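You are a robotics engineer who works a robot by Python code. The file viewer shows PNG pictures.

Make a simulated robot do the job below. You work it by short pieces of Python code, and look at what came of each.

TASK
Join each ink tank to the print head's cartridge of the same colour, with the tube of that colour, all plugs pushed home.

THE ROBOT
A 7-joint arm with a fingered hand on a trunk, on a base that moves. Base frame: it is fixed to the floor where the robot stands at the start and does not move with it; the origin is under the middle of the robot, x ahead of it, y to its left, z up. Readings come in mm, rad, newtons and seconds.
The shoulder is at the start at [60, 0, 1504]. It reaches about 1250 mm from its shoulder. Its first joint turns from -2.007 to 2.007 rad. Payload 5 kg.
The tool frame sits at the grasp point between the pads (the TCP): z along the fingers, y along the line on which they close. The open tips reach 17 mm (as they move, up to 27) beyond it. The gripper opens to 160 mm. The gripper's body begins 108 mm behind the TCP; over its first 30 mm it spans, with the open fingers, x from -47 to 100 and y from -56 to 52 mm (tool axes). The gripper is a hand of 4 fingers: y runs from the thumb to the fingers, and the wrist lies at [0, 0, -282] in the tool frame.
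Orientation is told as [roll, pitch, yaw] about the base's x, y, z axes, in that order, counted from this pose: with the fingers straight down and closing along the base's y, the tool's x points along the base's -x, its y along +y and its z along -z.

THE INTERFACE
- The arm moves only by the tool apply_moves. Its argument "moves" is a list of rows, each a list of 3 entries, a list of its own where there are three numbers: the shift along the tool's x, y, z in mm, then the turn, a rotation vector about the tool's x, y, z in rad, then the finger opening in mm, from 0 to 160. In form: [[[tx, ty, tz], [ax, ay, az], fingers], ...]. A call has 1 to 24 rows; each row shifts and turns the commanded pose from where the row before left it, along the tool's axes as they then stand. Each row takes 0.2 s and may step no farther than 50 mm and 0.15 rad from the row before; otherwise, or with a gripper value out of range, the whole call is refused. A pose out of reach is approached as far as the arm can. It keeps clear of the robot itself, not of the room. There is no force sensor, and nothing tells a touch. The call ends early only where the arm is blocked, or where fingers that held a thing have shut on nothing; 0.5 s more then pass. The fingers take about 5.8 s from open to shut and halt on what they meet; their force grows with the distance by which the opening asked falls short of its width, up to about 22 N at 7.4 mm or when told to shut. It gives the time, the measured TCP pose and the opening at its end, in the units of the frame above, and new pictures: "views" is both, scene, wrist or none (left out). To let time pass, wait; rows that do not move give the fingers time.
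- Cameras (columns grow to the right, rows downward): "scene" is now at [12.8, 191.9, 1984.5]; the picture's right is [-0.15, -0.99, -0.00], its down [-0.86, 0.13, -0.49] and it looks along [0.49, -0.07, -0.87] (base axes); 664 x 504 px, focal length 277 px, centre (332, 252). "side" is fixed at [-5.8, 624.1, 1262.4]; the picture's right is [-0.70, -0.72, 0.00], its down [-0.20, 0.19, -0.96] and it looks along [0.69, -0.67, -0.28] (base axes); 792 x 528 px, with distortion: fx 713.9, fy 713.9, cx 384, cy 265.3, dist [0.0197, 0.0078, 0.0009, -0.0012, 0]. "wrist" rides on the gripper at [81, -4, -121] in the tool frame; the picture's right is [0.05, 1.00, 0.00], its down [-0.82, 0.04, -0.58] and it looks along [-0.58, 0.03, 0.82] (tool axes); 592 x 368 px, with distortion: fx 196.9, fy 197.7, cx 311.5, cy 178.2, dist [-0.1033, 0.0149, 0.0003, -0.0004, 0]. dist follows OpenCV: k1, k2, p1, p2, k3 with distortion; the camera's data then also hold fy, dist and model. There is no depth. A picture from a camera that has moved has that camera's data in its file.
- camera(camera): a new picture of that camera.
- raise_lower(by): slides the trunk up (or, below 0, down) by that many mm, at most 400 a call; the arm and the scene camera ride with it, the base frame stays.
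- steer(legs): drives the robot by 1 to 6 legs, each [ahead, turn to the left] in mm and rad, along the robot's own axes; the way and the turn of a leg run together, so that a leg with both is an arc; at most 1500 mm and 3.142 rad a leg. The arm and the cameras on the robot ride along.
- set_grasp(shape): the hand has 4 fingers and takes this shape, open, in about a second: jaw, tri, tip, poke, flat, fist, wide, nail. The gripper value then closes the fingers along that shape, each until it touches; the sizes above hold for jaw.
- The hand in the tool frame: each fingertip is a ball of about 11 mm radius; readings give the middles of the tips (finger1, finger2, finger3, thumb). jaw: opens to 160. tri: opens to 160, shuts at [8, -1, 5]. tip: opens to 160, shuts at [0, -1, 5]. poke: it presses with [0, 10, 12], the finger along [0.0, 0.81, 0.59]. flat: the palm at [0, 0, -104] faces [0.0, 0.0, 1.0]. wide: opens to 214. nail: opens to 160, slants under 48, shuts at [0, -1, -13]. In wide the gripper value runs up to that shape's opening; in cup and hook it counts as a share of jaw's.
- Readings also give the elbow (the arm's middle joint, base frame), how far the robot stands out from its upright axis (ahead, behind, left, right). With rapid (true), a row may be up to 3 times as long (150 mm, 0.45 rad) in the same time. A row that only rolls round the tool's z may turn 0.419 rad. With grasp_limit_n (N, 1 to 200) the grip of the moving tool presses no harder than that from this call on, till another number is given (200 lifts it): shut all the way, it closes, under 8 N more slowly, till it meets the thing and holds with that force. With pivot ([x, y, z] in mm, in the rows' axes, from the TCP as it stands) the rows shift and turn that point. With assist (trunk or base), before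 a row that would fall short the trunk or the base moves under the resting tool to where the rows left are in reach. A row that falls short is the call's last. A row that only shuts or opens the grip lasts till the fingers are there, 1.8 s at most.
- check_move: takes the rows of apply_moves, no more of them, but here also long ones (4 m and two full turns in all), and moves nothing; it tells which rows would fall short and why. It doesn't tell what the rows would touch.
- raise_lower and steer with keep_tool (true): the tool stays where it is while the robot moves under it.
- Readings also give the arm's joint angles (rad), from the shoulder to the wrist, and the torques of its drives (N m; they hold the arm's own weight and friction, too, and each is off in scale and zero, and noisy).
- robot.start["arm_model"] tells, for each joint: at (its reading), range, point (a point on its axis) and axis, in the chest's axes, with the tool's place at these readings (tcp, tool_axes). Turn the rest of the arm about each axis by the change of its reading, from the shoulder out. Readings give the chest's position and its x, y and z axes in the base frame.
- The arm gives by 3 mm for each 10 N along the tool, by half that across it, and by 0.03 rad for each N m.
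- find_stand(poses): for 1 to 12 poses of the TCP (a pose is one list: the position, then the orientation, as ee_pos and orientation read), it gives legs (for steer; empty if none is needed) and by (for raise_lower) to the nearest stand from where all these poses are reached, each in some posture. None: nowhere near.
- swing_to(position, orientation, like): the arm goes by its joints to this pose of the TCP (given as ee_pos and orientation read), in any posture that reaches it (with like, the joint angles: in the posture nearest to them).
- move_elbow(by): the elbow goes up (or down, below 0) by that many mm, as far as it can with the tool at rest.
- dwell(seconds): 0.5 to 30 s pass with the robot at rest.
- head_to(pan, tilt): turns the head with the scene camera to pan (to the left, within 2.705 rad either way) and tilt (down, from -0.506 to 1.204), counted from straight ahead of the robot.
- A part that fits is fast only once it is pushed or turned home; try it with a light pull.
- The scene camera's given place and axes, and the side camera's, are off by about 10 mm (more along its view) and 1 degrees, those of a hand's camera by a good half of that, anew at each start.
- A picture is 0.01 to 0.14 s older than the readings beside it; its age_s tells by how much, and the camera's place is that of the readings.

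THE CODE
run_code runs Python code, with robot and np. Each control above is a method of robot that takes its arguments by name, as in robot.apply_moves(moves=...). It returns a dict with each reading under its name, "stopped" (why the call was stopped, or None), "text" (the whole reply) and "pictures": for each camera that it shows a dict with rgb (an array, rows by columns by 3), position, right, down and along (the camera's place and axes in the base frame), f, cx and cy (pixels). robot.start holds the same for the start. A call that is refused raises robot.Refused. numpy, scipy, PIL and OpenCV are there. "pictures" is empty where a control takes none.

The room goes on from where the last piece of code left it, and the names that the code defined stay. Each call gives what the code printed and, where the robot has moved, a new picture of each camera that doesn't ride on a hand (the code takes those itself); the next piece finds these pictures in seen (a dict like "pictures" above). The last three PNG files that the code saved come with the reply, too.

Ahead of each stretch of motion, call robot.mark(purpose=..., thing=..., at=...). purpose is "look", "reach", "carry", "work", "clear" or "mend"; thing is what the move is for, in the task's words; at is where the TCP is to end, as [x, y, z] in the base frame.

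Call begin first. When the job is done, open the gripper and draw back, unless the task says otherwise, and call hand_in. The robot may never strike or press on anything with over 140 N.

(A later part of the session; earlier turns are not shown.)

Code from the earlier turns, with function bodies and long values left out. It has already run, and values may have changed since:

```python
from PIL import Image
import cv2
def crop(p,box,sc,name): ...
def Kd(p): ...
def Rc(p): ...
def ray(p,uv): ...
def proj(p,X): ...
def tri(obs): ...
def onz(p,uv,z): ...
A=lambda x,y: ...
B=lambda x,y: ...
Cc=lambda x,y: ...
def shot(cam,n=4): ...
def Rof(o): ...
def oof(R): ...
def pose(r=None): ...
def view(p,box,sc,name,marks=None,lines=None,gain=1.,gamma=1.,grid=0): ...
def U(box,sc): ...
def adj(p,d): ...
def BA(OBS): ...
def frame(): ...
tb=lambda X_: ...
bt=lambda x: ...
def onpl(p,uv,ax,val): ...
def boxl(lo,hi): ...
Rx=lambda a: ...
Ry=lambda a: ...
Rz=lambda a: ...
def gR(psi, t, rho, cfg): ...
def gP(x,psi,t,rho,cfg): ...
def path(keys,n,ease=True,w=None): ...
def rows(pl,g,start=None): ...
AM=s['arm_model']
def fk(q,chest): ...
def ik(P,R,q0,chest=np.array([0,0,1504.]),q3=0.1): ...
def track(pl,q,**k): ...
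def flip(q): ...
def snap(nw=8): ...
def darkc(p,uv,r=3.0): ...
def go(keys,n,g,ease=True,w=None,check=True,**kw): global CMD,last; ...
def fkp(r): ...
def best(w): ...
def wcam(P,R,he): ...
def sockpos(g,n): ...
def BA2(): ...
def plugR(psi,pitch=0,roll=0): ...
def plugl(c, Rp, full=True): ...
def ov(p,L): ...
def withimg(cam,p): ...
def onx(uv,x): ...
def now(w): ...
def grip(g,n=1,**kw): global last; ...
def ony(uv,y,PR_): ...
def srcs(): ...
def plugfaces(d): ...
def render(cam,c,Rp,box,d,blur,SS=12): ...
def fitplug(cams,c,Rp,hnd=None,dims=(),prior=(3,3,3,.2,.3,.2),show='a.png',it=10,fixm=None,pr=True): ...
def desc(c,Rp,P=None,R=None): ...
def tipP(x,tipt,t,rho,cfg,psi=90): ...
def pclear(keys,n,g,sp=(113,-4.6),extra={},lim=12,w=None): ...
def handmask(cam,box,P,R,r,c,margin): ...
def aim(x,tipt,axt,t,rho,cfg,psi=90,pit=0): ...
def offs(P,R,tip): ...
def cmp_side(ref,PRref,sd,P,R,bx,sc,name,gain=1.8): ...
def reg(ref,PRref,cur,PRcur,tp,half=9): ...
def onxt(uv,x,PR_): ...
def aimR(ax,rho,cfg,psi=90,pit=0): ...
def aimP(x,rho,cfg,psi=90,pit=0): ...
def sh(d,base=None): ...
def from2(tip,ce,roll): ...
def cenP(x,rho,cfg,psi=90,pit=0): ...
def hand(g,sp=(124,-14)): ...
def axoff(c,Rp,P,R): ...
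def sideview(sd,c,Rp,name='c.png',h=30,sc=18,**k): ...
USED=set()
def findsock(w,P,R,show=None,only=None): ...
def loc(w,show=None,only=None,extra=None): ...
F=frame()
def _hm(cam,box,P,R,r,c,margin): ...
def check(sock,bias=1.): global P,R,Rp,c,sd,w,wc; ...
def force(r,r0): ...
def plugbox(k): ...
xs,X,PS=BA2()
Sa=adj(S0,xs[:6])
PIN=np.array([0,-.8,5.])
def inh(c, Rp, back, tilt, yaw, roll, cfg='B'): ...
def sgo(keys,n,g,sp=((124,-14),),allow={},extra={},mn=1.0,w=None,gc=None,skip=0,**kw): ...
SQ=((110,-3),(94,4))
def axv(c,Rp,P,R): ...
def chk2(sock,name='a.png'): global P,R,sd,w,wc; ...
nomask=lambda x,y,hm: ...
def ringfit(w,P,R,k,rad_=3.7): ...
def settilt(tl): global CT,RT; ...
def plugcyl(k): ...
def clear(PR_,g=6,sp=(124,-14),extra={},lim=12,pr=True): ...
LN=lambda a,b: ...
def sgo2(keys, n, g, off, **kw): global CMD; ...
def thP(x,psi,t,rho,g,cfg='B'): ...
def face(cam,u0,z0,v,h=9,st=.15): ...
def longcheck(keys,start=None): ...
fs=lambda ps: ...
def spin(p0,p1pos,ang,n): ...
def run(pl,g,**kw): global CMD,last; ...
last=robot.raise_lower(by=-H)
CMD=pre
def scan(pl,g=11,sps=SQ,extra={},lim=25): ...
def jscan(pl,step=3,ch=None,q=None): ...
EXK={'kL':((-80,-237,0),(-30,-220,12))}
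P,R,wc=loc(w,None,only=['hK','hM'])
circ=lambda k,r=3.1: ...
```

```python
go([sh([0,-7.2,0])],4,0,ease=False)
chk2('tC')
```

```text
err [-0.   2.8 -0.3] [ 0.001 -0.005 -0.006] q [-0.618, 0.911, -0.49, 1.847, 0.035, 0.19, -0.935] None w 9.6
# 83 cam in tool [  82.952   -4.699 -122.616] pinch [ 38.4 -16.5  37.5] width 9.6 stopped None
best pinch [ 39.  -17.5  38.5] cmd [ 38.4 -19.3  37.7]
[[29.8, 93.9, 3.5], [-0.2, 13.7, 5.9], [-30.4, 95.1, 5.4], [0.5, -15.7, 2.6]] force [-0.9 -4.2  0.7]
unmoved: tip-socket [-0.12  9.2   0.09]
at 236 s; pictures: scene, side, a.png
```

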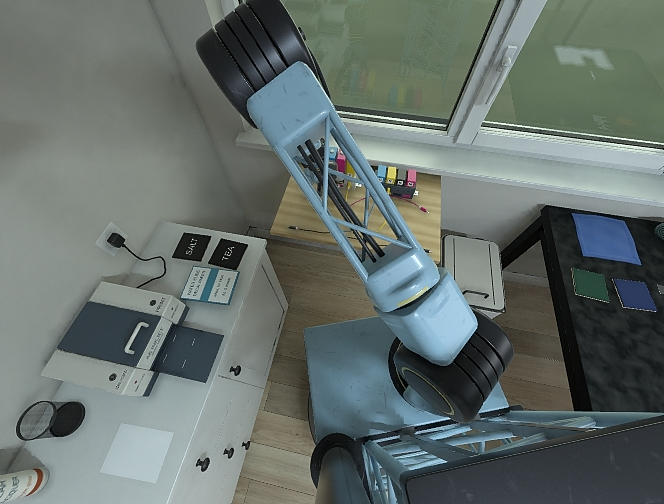

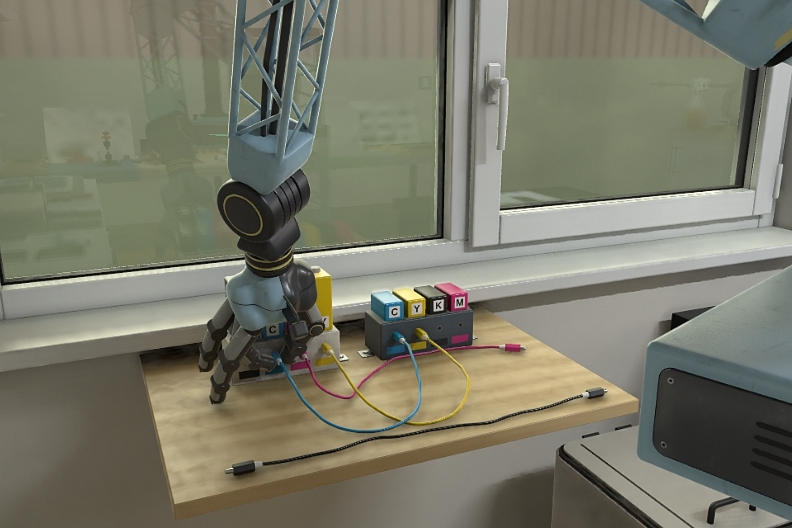

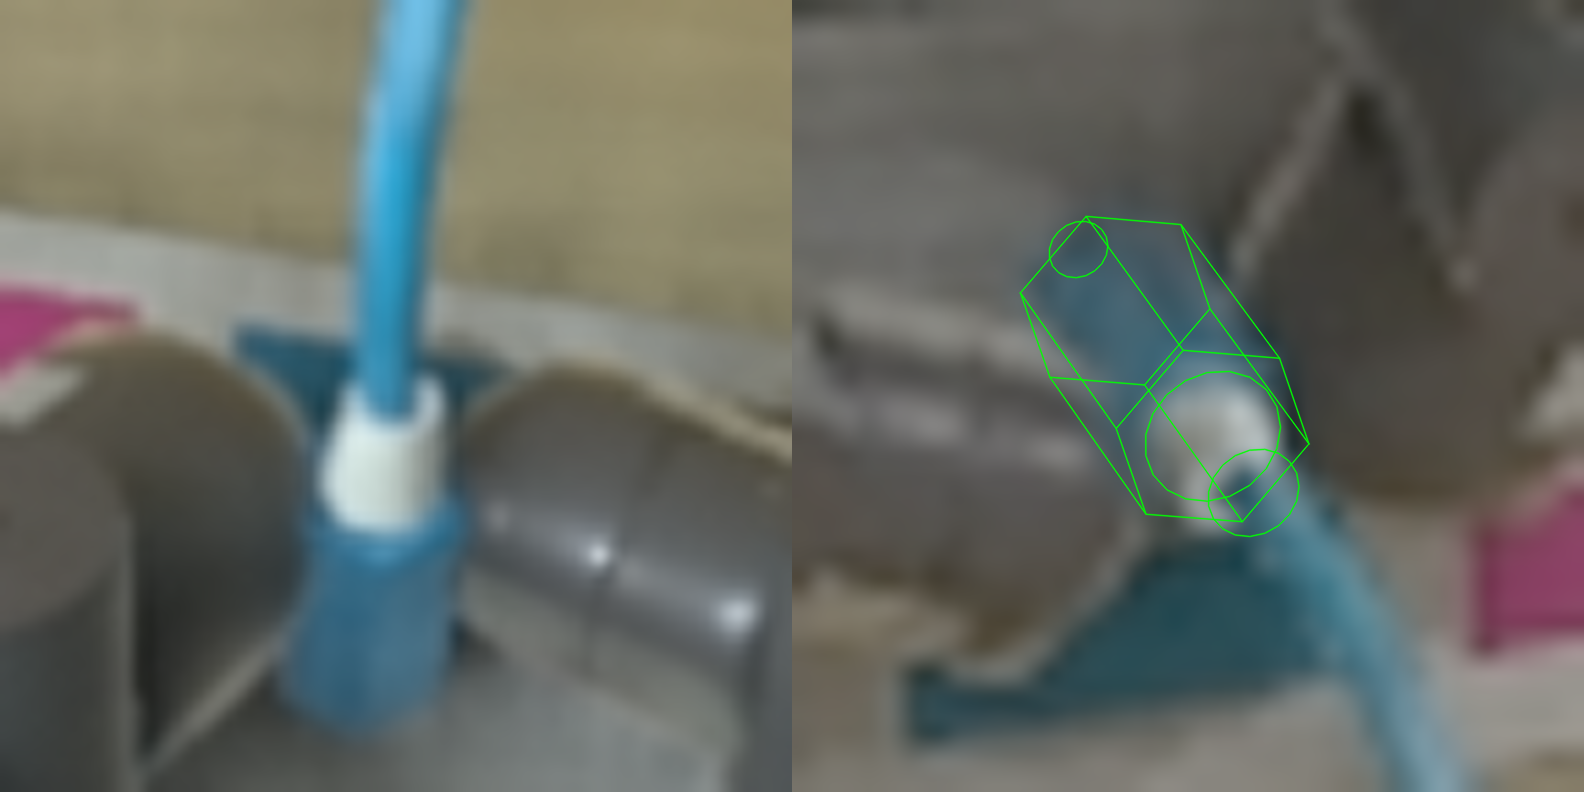

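```python
k1=sh([-1.2,1.5,0.8]);k2=(k1[0]-CMD[1][:,2]*42+F@np.array([1.5,0,0]),CMD[1])
robot.mark(purpose='clear',thing='cyan tube tank plug',at=k2[0].tolist())
go([sh([0,1.5,.6])],1,13,ease=False);print(last['fingertips'])
sgo([k1,k2],6,[13,13,13,14,17,20],w=[1,6],mn=-3)
USED.add('tC');plugcyl('tC')
w,sd=snap(8);P,R,wc=now(w)
def seat(k,roll=0): return X[k]-F[:,1]*11.8,plugR(90,0,roll)
view(wc,(200,90,420,260),5,'a.png',gamma=.8,lines=ov(wc,plugl(*seat('tC',-40))+plugl(*seat('tM',0))));
view(withimg(Sa,sd),(220,310,360,410),8,'b.png',gamma=.7);
```

```text
err [0.5 0.5 0.7] [ 0.001 -0.004 -0.008] q [-0.616, 0.909, -0.49, 1.845, 0.033, 0.194, -0.937] None w 11.2
[[29.8, 93.9, 3.5], [-0.5, 16.0, 5.8], [-30.4, 95.1, 5.4], [0.7, -18.4, 3.8]]
{'f2-tankbase': (6.6, 0), 'th-tankbase': (4.9, 0), 'th-plugtM': (-0.2, 0)}
err [-0.   0.4  0.3] [ 0.003 -0.002  0.001] q [-0.668, 0.84, -0.524, 1.887, 0.024, 0.234, -0.918] None w 21.2
# 84 cam in tool [  82.557   -3.712 -122.297] pinch [ 33.6 -34.9  76.7] width 21.2 stopped None
best pinch [ 33.8 -35.1  77.7] cmd [ 33.6 -35.3  76.4]
at 238 s; pictures: scene, side, a.png, b.png
```

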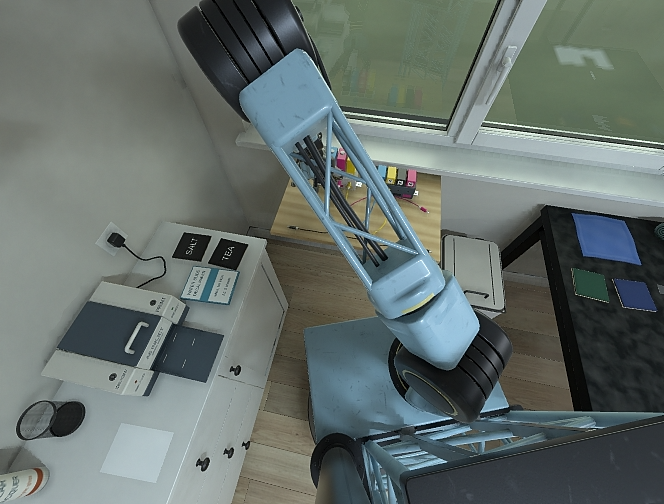

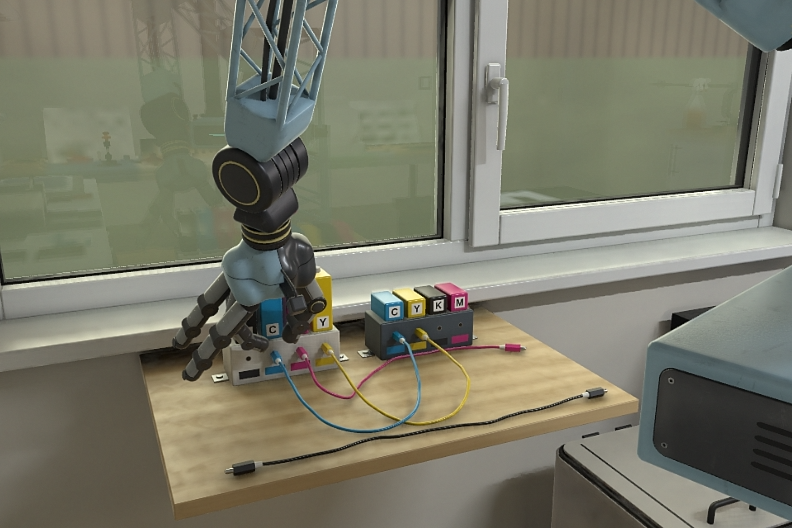

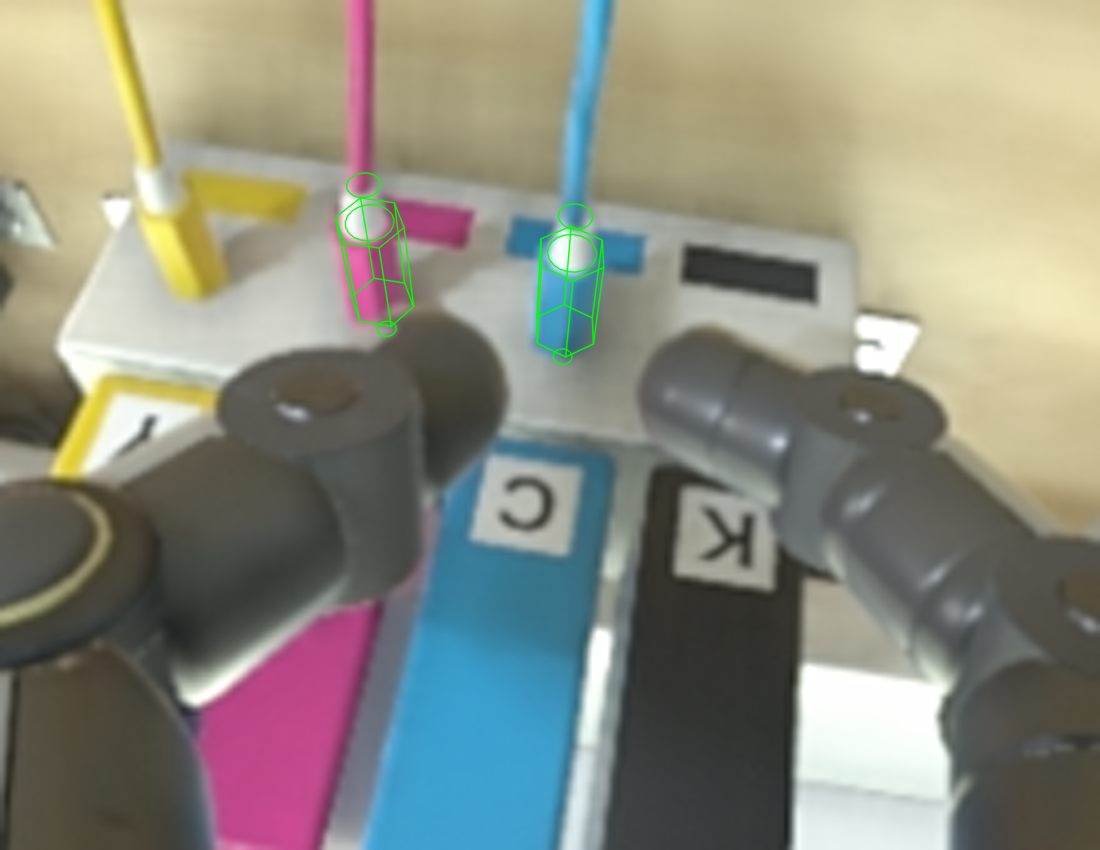

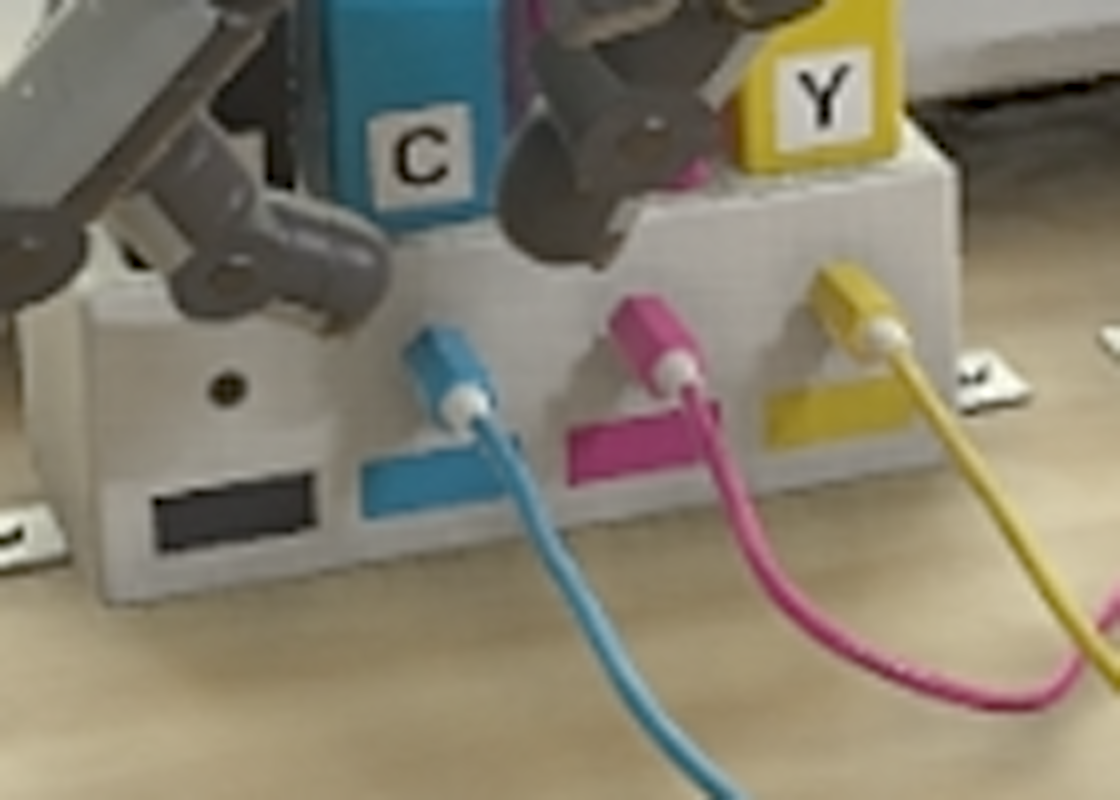

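```python
import linecache
ks=sorted([k for k in linecache.cache if k.startswith('code')],key=lambda s:int(s[4:]))
print(len(ks),ks[:5])
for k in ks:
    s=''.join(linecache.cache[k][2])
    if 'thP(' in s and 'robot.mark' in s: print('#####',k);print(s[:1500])
```

```text
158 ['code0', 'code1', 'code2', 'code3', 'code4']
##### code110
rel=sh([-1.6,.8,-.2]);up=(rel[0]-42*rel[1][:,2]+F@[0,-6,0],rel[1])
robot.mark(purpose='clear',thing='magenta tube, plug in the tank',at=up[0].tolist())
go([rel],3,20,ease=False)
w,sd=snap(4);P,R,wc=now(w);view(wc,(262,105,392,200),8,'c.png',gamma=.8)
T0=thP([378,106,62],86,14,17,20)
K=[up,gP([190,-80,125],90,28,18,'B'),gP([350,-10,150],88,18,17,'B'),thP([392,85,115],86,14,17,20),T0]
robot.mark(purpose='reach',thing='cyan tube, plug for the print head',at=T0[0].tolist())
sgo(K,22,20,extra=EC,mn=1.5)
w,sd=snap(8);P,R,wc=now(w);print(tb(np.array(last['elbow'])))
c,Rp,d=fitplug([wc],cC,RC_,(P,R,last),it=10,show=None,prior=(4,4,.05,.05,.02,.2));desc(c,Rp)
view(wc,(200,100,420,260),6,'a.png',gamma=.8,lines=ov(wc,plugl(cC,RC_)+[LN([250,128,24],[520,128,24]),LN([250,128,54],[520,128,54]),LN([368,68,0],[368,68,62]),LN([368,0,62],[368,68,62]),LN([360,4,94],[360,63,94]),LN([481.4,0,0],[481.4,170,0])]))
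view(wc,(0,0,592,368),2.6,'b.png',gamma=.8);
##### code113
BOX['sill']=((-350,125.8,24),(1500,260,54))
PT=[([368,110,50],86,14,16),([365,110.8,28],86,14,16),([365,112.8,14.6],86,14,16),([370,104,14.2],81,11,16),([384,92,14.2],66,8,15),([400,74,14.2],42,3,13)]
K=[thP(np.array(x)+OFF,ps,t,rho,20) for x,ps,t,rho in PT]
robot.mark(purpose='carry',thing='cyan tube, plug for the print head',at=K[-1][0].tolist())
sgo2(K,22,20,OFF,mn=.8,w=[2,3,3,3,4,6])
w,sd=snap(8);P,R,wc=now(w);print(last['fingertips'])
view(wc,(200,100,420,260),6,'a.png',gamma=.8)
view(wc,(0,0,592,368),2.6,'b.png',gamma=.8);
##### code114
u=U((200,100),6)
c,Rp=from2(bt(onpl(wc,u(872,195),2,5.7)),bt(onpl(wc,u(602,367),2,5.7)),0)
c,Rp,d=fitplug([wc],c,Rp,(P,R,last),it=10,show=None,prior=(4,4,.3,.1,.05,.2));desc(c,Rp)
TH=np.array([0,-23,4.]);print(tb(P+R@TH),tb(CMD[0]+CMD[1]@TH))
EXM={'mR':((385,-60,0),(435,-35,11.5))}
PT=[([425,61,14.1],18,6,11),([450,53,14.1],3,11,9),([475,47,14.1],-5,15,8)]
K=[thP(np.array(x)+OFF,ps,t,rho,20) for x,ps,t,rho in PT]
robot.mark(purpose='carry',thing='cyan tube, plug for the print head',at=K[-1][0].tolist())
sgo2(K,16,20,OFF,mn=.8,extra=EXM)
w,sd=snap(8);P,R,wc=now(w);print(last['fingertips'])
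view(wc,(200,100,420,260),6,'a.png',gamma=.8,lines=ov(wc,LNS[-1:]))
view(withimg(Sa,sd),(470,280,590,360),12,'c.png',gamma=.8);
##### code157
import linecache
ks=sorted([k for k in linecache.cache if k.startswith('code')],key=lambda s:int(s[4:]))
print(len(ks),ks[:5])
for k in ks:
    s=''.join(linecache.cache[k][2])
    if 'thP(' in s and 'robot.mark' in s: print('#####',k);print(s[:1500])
at 238 s; pictures: none, as the robot has not moved
```

```python
sd=shot('side',8);S_=withimg(Sa,sd)
cKL,RKL,_=fitplug([S_],bt([-56,-229,5.7]),plugR(178,0,0),None,it=10,show='a.png',prior=(4,4,.05,.05,.02,.2));desc(cKL,RKL)
cKR,RKR,_=fitplug([S_],bt([428.9,-229.9,5.7]),plugR(0,0,0),None,it=10,show=None,prior=(4,4,.05,.05,.02,.2));desc(cKR,RKR)
def top(cam,z=2.3,name='b.png',box=(-160,-290,500,60),s=2.2):
    uu,vv=np.meshgrid(np.arange(box[0],box[2],1/s),np.arange(box[3],box[1],-1/s));q=proj(cam,bt(np.c_[uu.ravel(),vv.ravel(),np.full(uu.size,z)])).astype(np.float32).reshape(*uu.shape,2)
    a=np.clip(cv2.remap(cam['rgbf'],q[...,0],q[...,1],cv2.INTER_CUBIC),0,255).astype(np.uint8)
    for u_ in range(-200,600,50):
        for v_ in range(-300,200,50): cv2.drawMarker(a,(int((u_-box[0])*s),int((box[3]-v_)*s)),(255,0,0),0,9 if u_%100==0 and v_%100==0 else 3)
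    Image.fromarray(a).save(name)
top(S_)
ch=np.array(last['chest position']);print(tb(ch),last['trunk travel left (down, up)'],AM['range'])
PS=[gP([-33,-230,13],178,0,0,'A'),gP([-90,-228,13],178,10,0,'A'),gP([-146,-226,11],178,20,0,'A'),gP([-156,-226,-3],178,8,10,'A'),aimP([0,0,39.7],-8,'A')]
for dz in(0,100,200,300):
    print('dz',dz);jscan(PS,1,ch+[0,0,dz],np.array([-.2,.7,.1,2,0,.5,-2.]))
```

```text
cost 502.0 1782 px [592] dx [ 1.229 -1.373  0.002  0.032  0.002  0.02 ] sd [0.048 0.091 0.049 0.008 0.006 0.009]
plug [ -57.18 -227.59    5.7 ] tip [ -78.18 -227.28    5.67] psi 179.2 pitch -0.1 roll 1.9
cost 423.5 1119 px [371] dx [-0.01  -0.045  0.    -0.018 -0.001 -0.003] sd [0.094 0.091 0.047 0.01  0.003 0.005]
plug [ 428.89 -229.94    5.7 ] tip [ 449.89 -230.01    5.72] psi -0.2 pitch 0.1 roll -1.1
[ 393.422 -719.18   389.883] [-560.0, 430.0] [[-1.95477, 1.95477], [-0.31416, 2.70526], [-2.56563, 2.56563], [0.03491, 2.56563], [-2.86234, 2.86234], [-2.00713, 2.00713], [-3.00197, 3.00197]]
dz 0
0 [-0.3   0.79  0.1   1.98 -0.19  0.38 -2.19] 0.0 [ 130. -365.  712.] [ -33. -231.  300.]
1 [-0.31  0.8   0.1   1.97  0.21  0.26 -2.56] 0.0 [ 124. -364.  707.] [ -40. -231.  295.]
2 [-0.32  0.83  0.1   1.95  0.98  0.21 -3.31] 0.0 [ 115. -359.  694.] [ -48. -230.  280.]
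3 [-0.35  0.92  0.1   1.71  0.28  0.55 -2.56] 0.0 [  91. -346.  657.] [-114. -179.  277.]
4 [-0.22  0.86  0.1   1.79 -1.11  0.48  0.05] 0.0 [ 143. -328.  683.] [ -36. -142.  299.]
dz 100
0 [-0.3   0.98  0.1   1.92 -0.32  0.26 -2.07] 0.0 [  97. -323.  734.] [ -33. -231.  300.]
1 [-0.31  0.99  0.1   1.9   0.31  0.14 -2.68] 0.0 [  92. -323.  729.] [ -40. -231.  295.]
2 [-0.32  1.02  0.1   1.88  1.55  0.16 -3.9 ] 0.0 [  84. -320.  715.] [ -48. -230.  280.]
3 [-0.35  1.09  0.1   1.64  0.31  0.45 -2.62] 0.0 [  65. -316.  681.] [-114. -179.  277.]
4 [-0.22  1.03  0.1   1.73 -1.34  0.44  0.29] 0.0 [ 118. -291.  709.] [ -36. -142.  299.]
dz 200
0 [-0.3   1.17  0.1   1.82 -0.53  0.18 -1.88] 0.0 [  73. -292.  746.] [ -33. -231.  300.]
1 [-0.31  1.18  0.1   1.8   0.64  0.06 -3.03] 0.0 [  69. -294.  741.] [ -40. -231.  295.]
2 [-0.32  1.21  0.1   1.76 -1.16 -0.18 -1.22] 0.0 [  63. -293.  725.] [ -48. -230.  281.]
3 [-0.35  1.28  0.1   1.53  0.34  0.39 -2.67] 0.0 [  47. -296.  694.] [-114. -179.  277.]
4 [-0.22  1.21  0.1   1.63  1.62 -0.43 -2.68] 0.0 [ 100. -264.  724.] [ -36. -142.  299.]
dz 300
0 [-0.3   1.36  0.1   1.67 -0.73  0.15 -1.7 ] 0.0 [  61. -275.  751.] [ -33. -231.  300.]
1 [-0.31  1.37  0.1   1.65 -1.7  -0.03 -0.71] 0.0 [  57. -278.  746.] [ -40. -231.  295.]
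2 [-0.32  1.41  0.1   1.61 -4.13  0.19  1.73] 0.0 [  52. -280.  730.] [ -48. -230.  280.]
3 [-0.35  1.47  0.1   1.36 -2.79 -0.36  0.45] 0.0 [  39. -289.  699.] [-114. -179.  277.]
4 [-0.22  1.4   0.1   1.48 -1.63  0.43  0.56] 0.0 [  91. -250.  731.] [ -36. -142.  299.]
at 238 s; pictures: a.png, b.png
```

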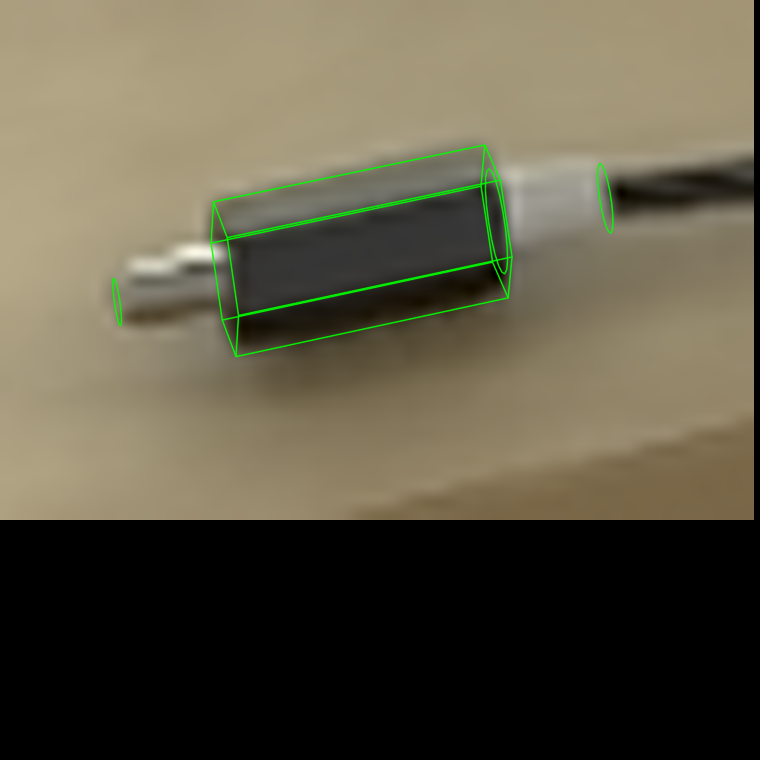

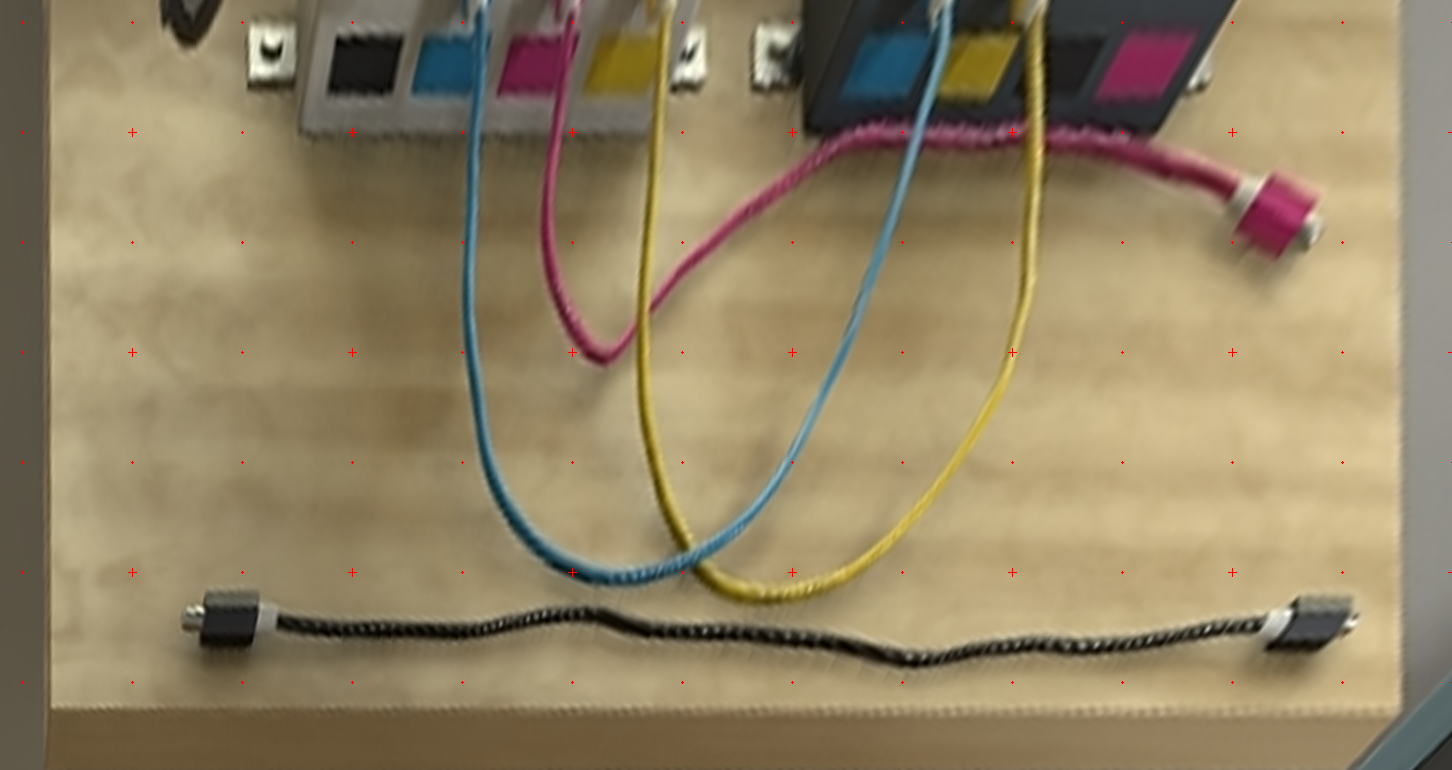

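```python
K=[gP([12,-110,88],112,10,-7,'A'),gP([-22,-195,66],155,-2,-2,'A'),gP([-33,-228,34],179,-4,0,'A')]
pl=path([CMD]+K,18);scan(pl,10,((124,-14),),EXK);jscan(pl);print(max(np.linalg.norm(r[1]) for r in rows(pl,5,CMD)))
robot.mark(purpose='reach',thing='black tube, plug for the tank',at=K[-1][0].tolist())
sgo(K,18,[20]*2+[4.5]*16,extra=EXK,mn=3)
w,sd=snap(8);P,R,wc=now(w);print(last['fingertips'],tb(np.array(last['elbow'])))
c,Rp,d=fitplug([wc,withimg(Sa,sd)],cKL,RKL,(P,R,last),it=10,show='a.png',prior=(4,4,.3,.1,.02,.2));desc(c,Rp,P,R)
EDG=[LN([-138,-259.3,0],[-138,0,0]),LN([-138,-259.3,0],[100,-259.3,0])]
view(wc,(160,60,460,290),4.5,'b.png',gamma=.8,lines=ov(wc,EDG+plugl(cKL,RKL)));
```

```text
{'f2-kL': (11.4, 17), 'th-kL': (11.8, 17), 'f2-table': (22.0, 17), 'th-table': (22.0, 17)}
2 [-0.2   0.72  0.1   1.92 -0.84  0.42 -0.41] 0.0 [ 176. -361.  739.] [   0. -167.  357.]
5 [-0.21  0.69  0.1   1.94 -0.5   0.44 -0.96] 0.0 [ 176. -372.  747.] [  -4. -176.  369.]
8 [-0.24  0.69  0.1   1.95 -0.36  0.46 -1.34] 0.0 [ 168. -377.  747.] [ -15. -190.  366.]
11 [-0.27  0.71  0.1   1.94 -0.25  0.5  -1.69] 0.0 [ 156. -377.  740.] [ -30. -198.  356.]
14 [-0.3   0.74  0.1   1.94 -0.23  0.51 -1.95] 0.0 [ 141. -378.  731.] [ -44. -215.  340.]
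17 [-0.33  0.77  0.1   1.95 -0.25  0.49 -2.13] 0.0 [ 127. -376.  720.] [ -53. -228.  320.]
0.0967607920029137
{}
err [ 0.5 -0.3  0.3] [-0.004  0.001 -0.001] q [-0.279, 0.77, 0.157, 1.946, -0.328, 0.506, -2.066] None w 3.4
# 85 cam in tool [  79.288   -3.275 -120.393] pinch [ -32.5 -228.4   34.3] width 3.4 stopped None
best pinch [ -34.  -227.5   34. ] cmd [ -33. -228.   34.]
[[30.2, 123.3, -12.8], [0.1, 12.7, 6.0], [-30.3, 124.9, -15.0], [-0.3, -15.2, 4.1]] [ 138.701 -365.761  718.483]
cost 329.4 1572 px [334, 188] dx [ 0.195 -0.024  0.5   -0.035  0.019  0.015] sd [0.057 0.072 0.075 0.013 0.005 0.004]
plug [ -57.38 -227.54    6.2 ] tip [ -78.37 -227.55    5.76] psi -180.0 pitch -1.2 roll -0.2
  in tool [-25.22  -0.4   31.06] tip [-46.19   0.01  30.03] tilt -2.8 yaw 1.1
at 242 s; pictures: scene, side, a.png, b.png
```

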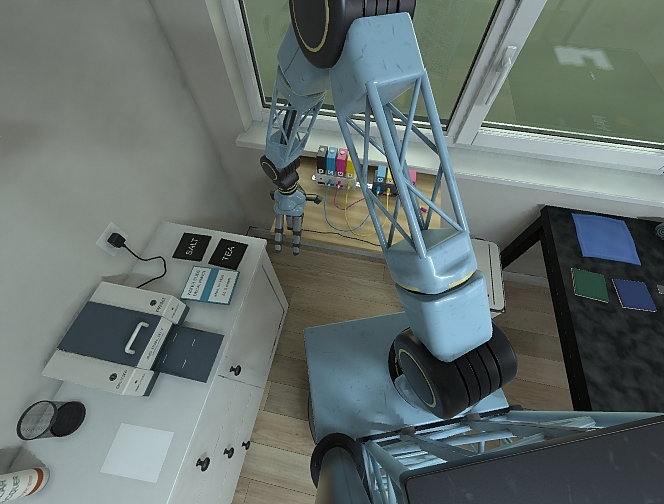

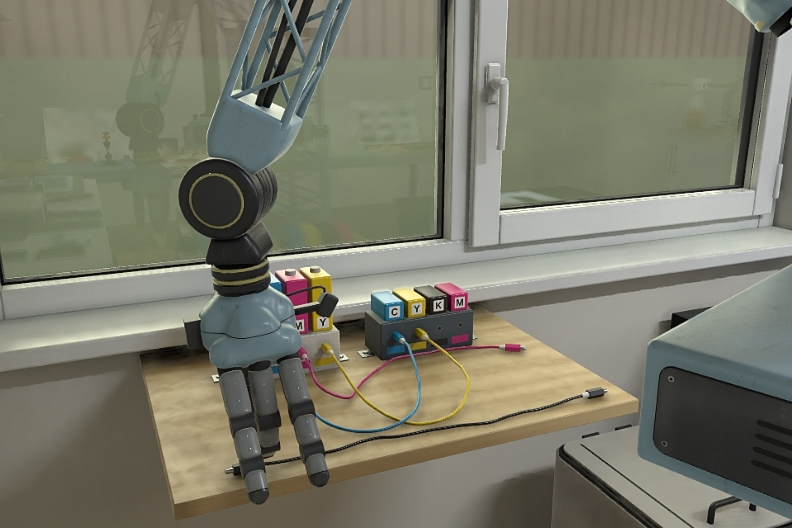

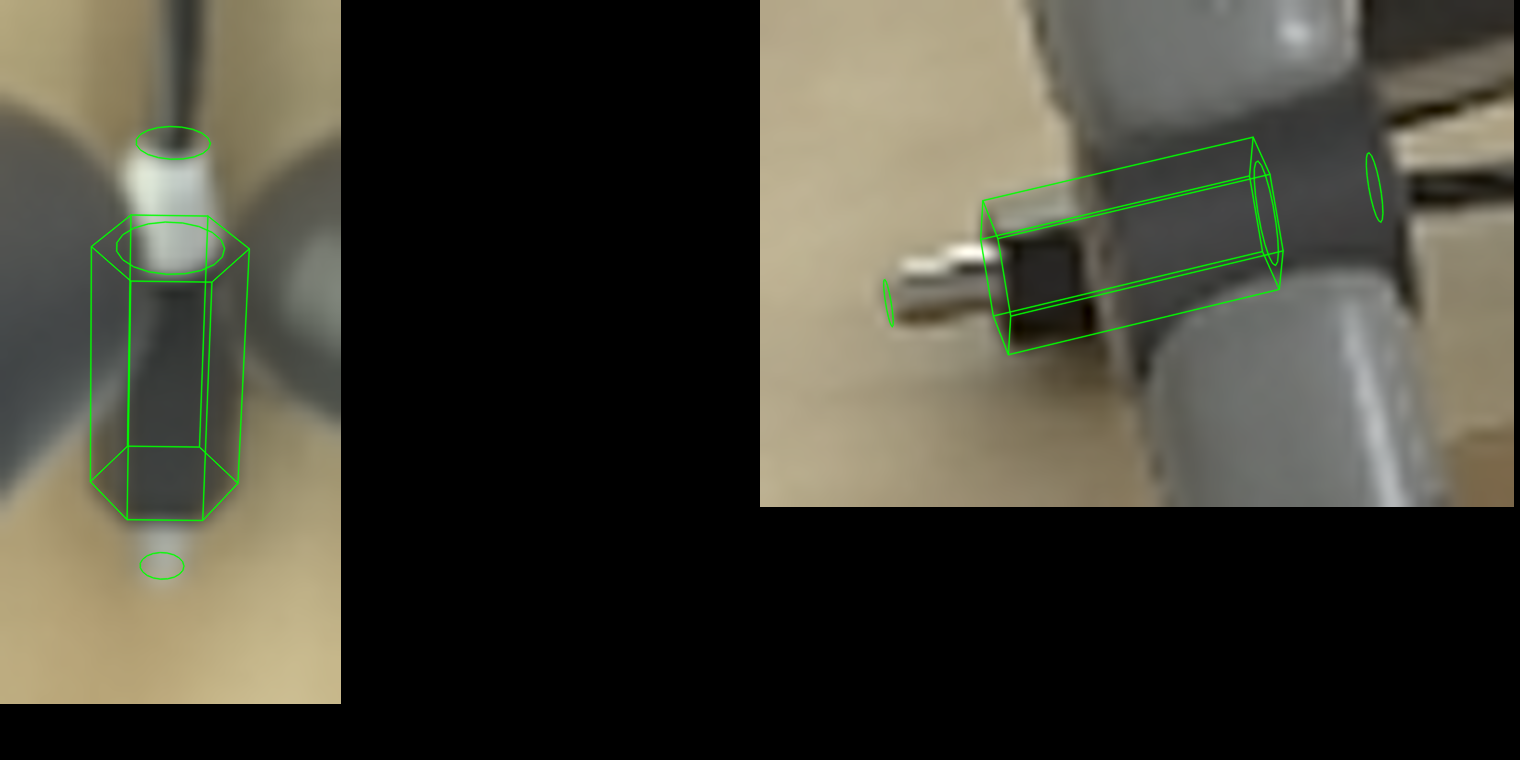

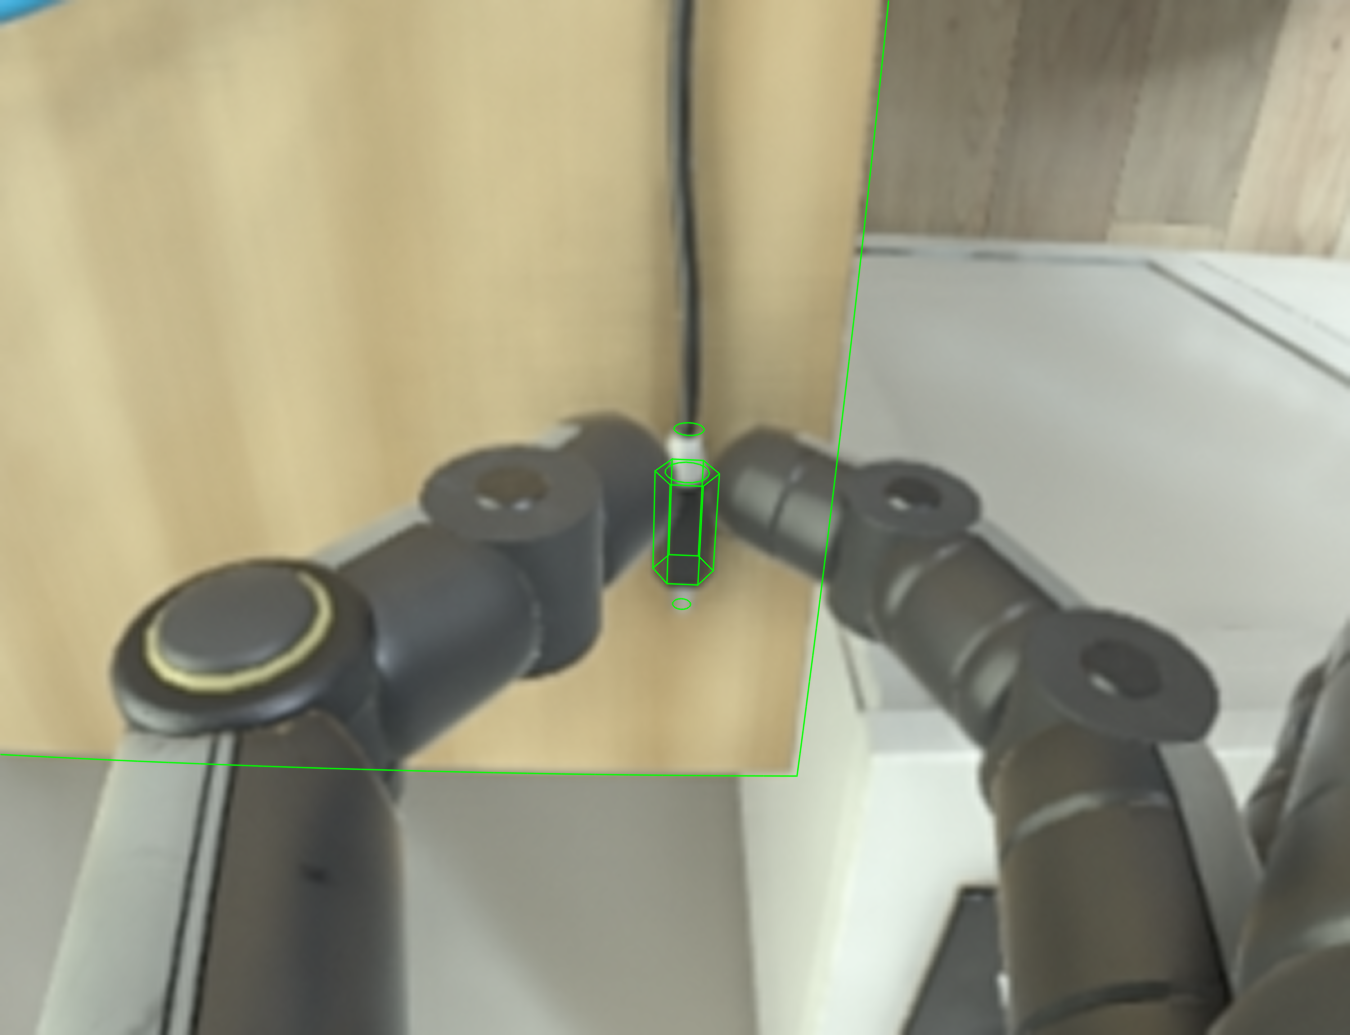

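```python
OFF=offs(P,R,PIN);print(OFF);ref=dict(w['r'])
PT=[([-34,-227.6,20],179.5,-4,.5),([-34.5,-227.6,13.6],179.5,-4,1),([-44,-227.5,13.6],179.5,-3.5,1),([-80,-226.8,13.6],179,0,1)]
K=[gP(np.array(x)+OFF,ps,t,rho,'A') for x,ps,t,rho in PT]
robot.mark(purpose='carry',thing='black tube, plug for the tank',at=gP([-145,-225,11],178,7,1,'A')[0].tolist())
sgo2(K,14,4.5,OFF,mn=.5,w=[2.5,2,2,6])
w,sd=snap(8);P,R,wc=now(w);print(last['fingertips'],force(last,ref))
c,Rp,d=fitplug([wc,withimg(Sa,sd)],bt([-94.5,-226.6,5.7]),plugR(179,0,0),(P,R,last),it=10,show='a.png',prior=(4,4,.3,.1,.02,.2));desc(c,Rp,P,R)
view(wc,(160,60,460,290),4.5,'b.png',gamma=.8,lines=ov(wc,EDG));
```

```text
[ 1.037 -0.518  0.034]
{'th-table': (1.3, 5), 'f2-table': (1.8, 5)}
err [-0.1 -0.7  0.5] [-0.002 -0.003  0.004] q [-0.264, 0.831, 0.209, 1.883, -0.312, 0.471, -2.066] None w 4.5
# 86 cam in tool [  80.873   -2.865 -120.619] pinch [ -79.1 -228.    14.2] width 4.5 stopped None
best pinch [ -79.4 -227.4   13.9] cmd [ -79.  -227.3   13.6]
[[30.2, 123.3, -12.8], [0.5, 13.1, 5.9], [-30.3, 124.9, -15.0], [-0.3, -15.2, 4.1]] [-1.6 -0.7 -0.9]
cost 153.3 1482 px [452, 40] dx [ 2.888  0.805 -0.245 -0.015  0.003 -0.031] sd [0.121 0.065 0.149 0.023 0.006 0.004]
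plug [ -97.4  -227.35    5.46] tip [-118.38 -226.34    5.4 ] psi 177.2 pitch -0.1 roll -0.9
  in tool [-17.95  -0.65  13.42] tip [-38.94  -1.24  13.48] tilt 0.2 yaw -1.6
at 245 s; pictures: scene, side, a.png, b.png
```

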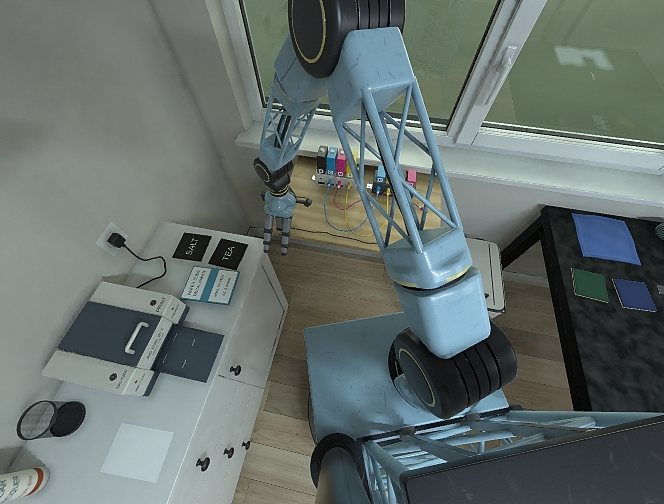

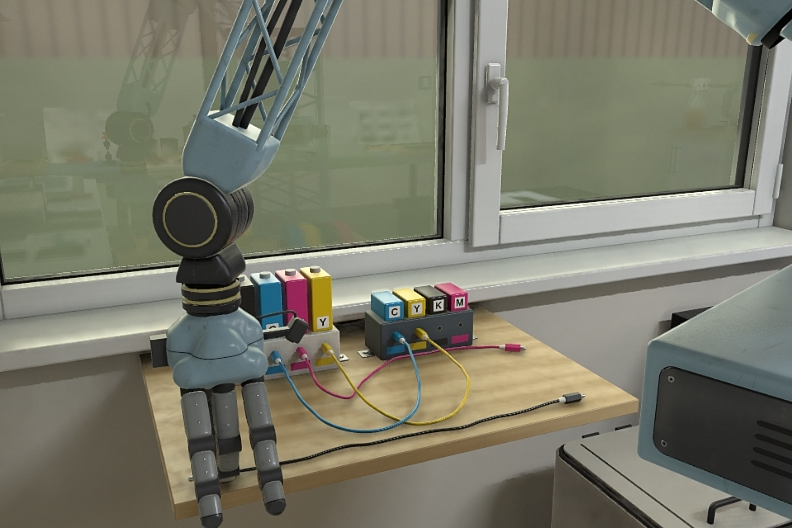

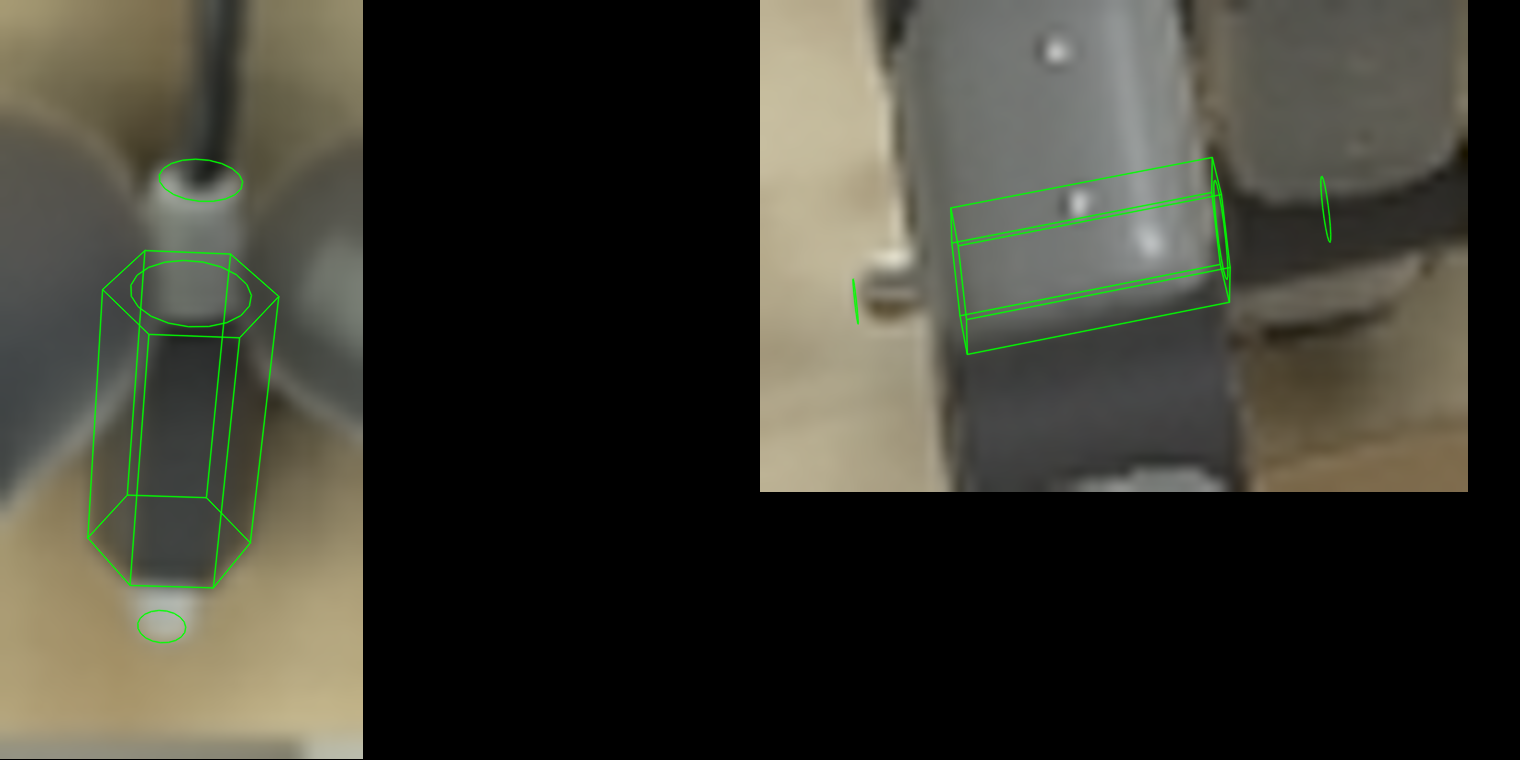

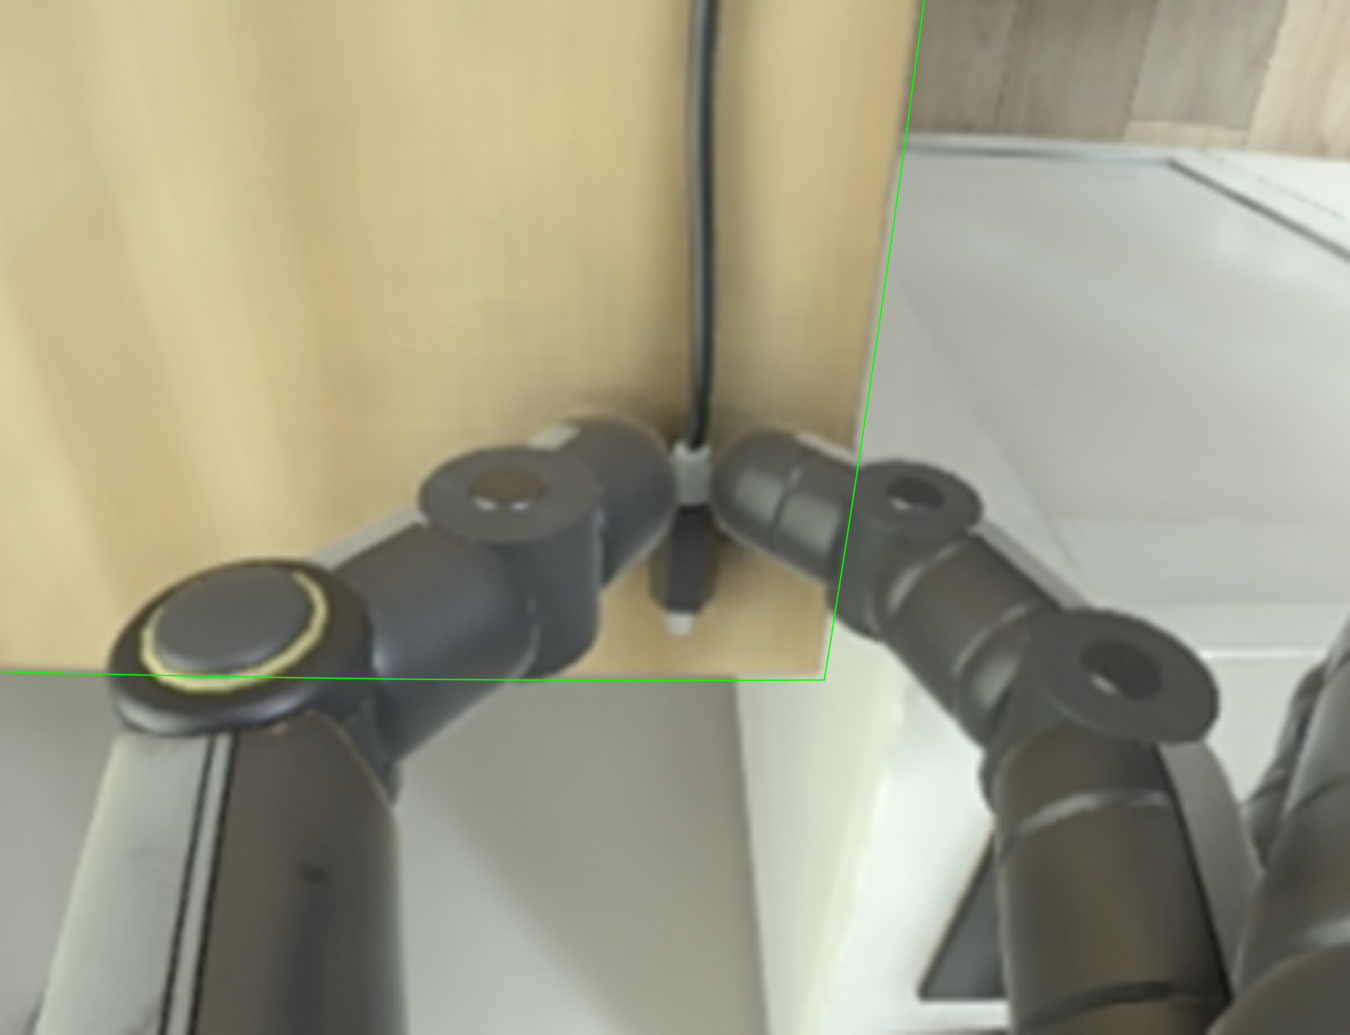

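```python
OFF=np.array([.6,-.2,-.2])
PT=[([-124,-226.0,13.6],178.5,4,1),([-137,-225.8,13.6],178.5,5.5,1),([-140.5,-225.7,13.2],178.5,6,1),([-144,-225.6,11.9],178.5,6.5,1)]
K=[gP(np.array(x)+OFF,ps,t,rho,'A') for x,ps,t,rho in PT]
sgo2(K,15,[4.5]*11+[1.3]*4,OFF,mn=-.5,w=[8,3,1.3,1.4])
w,sd=snap(8);P,R,wc=now(w);print(last['fingertips'],force(last,ref))
c,Rp,d=fitplug([wc,withimg(Sa,sd)],bt([-159,-225.4,-2]),plugR(179,-16,0),(P,R,last),it=10,show='a.png',prior=(4,4,3,.2,.2,.2));desc(c,Rp,P,R)
view(wc,(240,110,390,230),8,'b.png',gamma=.8,lines=ov(wc,EDG));sideview(sd,c,Rp,'c.png',h=45,sc=11);
```

```text
{'f2-table': (1.7, 12), 'th-table': (0.8, 14)}
err [-0.2  0.   1.8] [ 0.003 -0.001 -0.001] q [-0.257, 0.867, 0.271, 1.817, -0.293, 0.417, -2.058] None w 0.2
# 87 cam in tool [  80.724   -2.553 -120.411] pinch [-143.6 -225.8   13.5] width 0.2 stopped None
best pinch [-144.2 -225.5   13.6] cmd [-143.4 -225.8   11.7]
[[30.1, 115.3, -7.8], [0.9, 8.0, 6.6], [-30.2, 115.1, -5.6], [-0.1, -9.7, 2.8]] [-4.3 -2.  -5.5]
cost 21.6 318 px [52, 52] dx [ 0.95  -0.387 -0.867  0.131 -0.018 -0.035] sd [0.407 0.332 0.177 0.081 0.017 0.018]
plug [-159.67 -225.     -3.1 ] tip [-179.92 -223.89   -8.55] psi 176.9 pitch -15.1 roll 6.7
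  in tool [-13.49  -1.21  23.32] tip [-33.02  -1.92  31.01] tilt 21.5 yaw -1.9
Traceback (most recent call last):
  File "code163", line 7, in <module>
    view(wc,(240,110,390,230),8,'b.png',gamma=.8,lines=ov(wc,EDG));sideview(sd,c,Rp,'c.png',h=45,sc=11);
    ~~~~^^^^^^^^^^^^^^^^^^^^^^^^^^^^^^^^^^^^^^^^^^^^^^^^^^^^^^^^^^
  File "code4", line 20, in view
    for q0,q1 in zip(l[:-1],l[1:]): cv2.line(a,T(q0),T(q1),(0,255,0),1,cv2.LINE_AA,4)
                                    ~~~~~~~~^^^^^^^^^^^^^^^^^^^^^^^^^^^^^^^^^^^^^^^^^
cv2.error: OpenCV(4.12.0) :-1: error: (-5:Bad argument) in function 'line'
> Overload resolution failed:
>  - Can't parse 'pt2'. Sequence item with index 0 has a wrong type
>  - Can't parse 'pt2'. Sequence item with index 0 has a wrong type
at 249 s; pictures: scene, side, a.png
```

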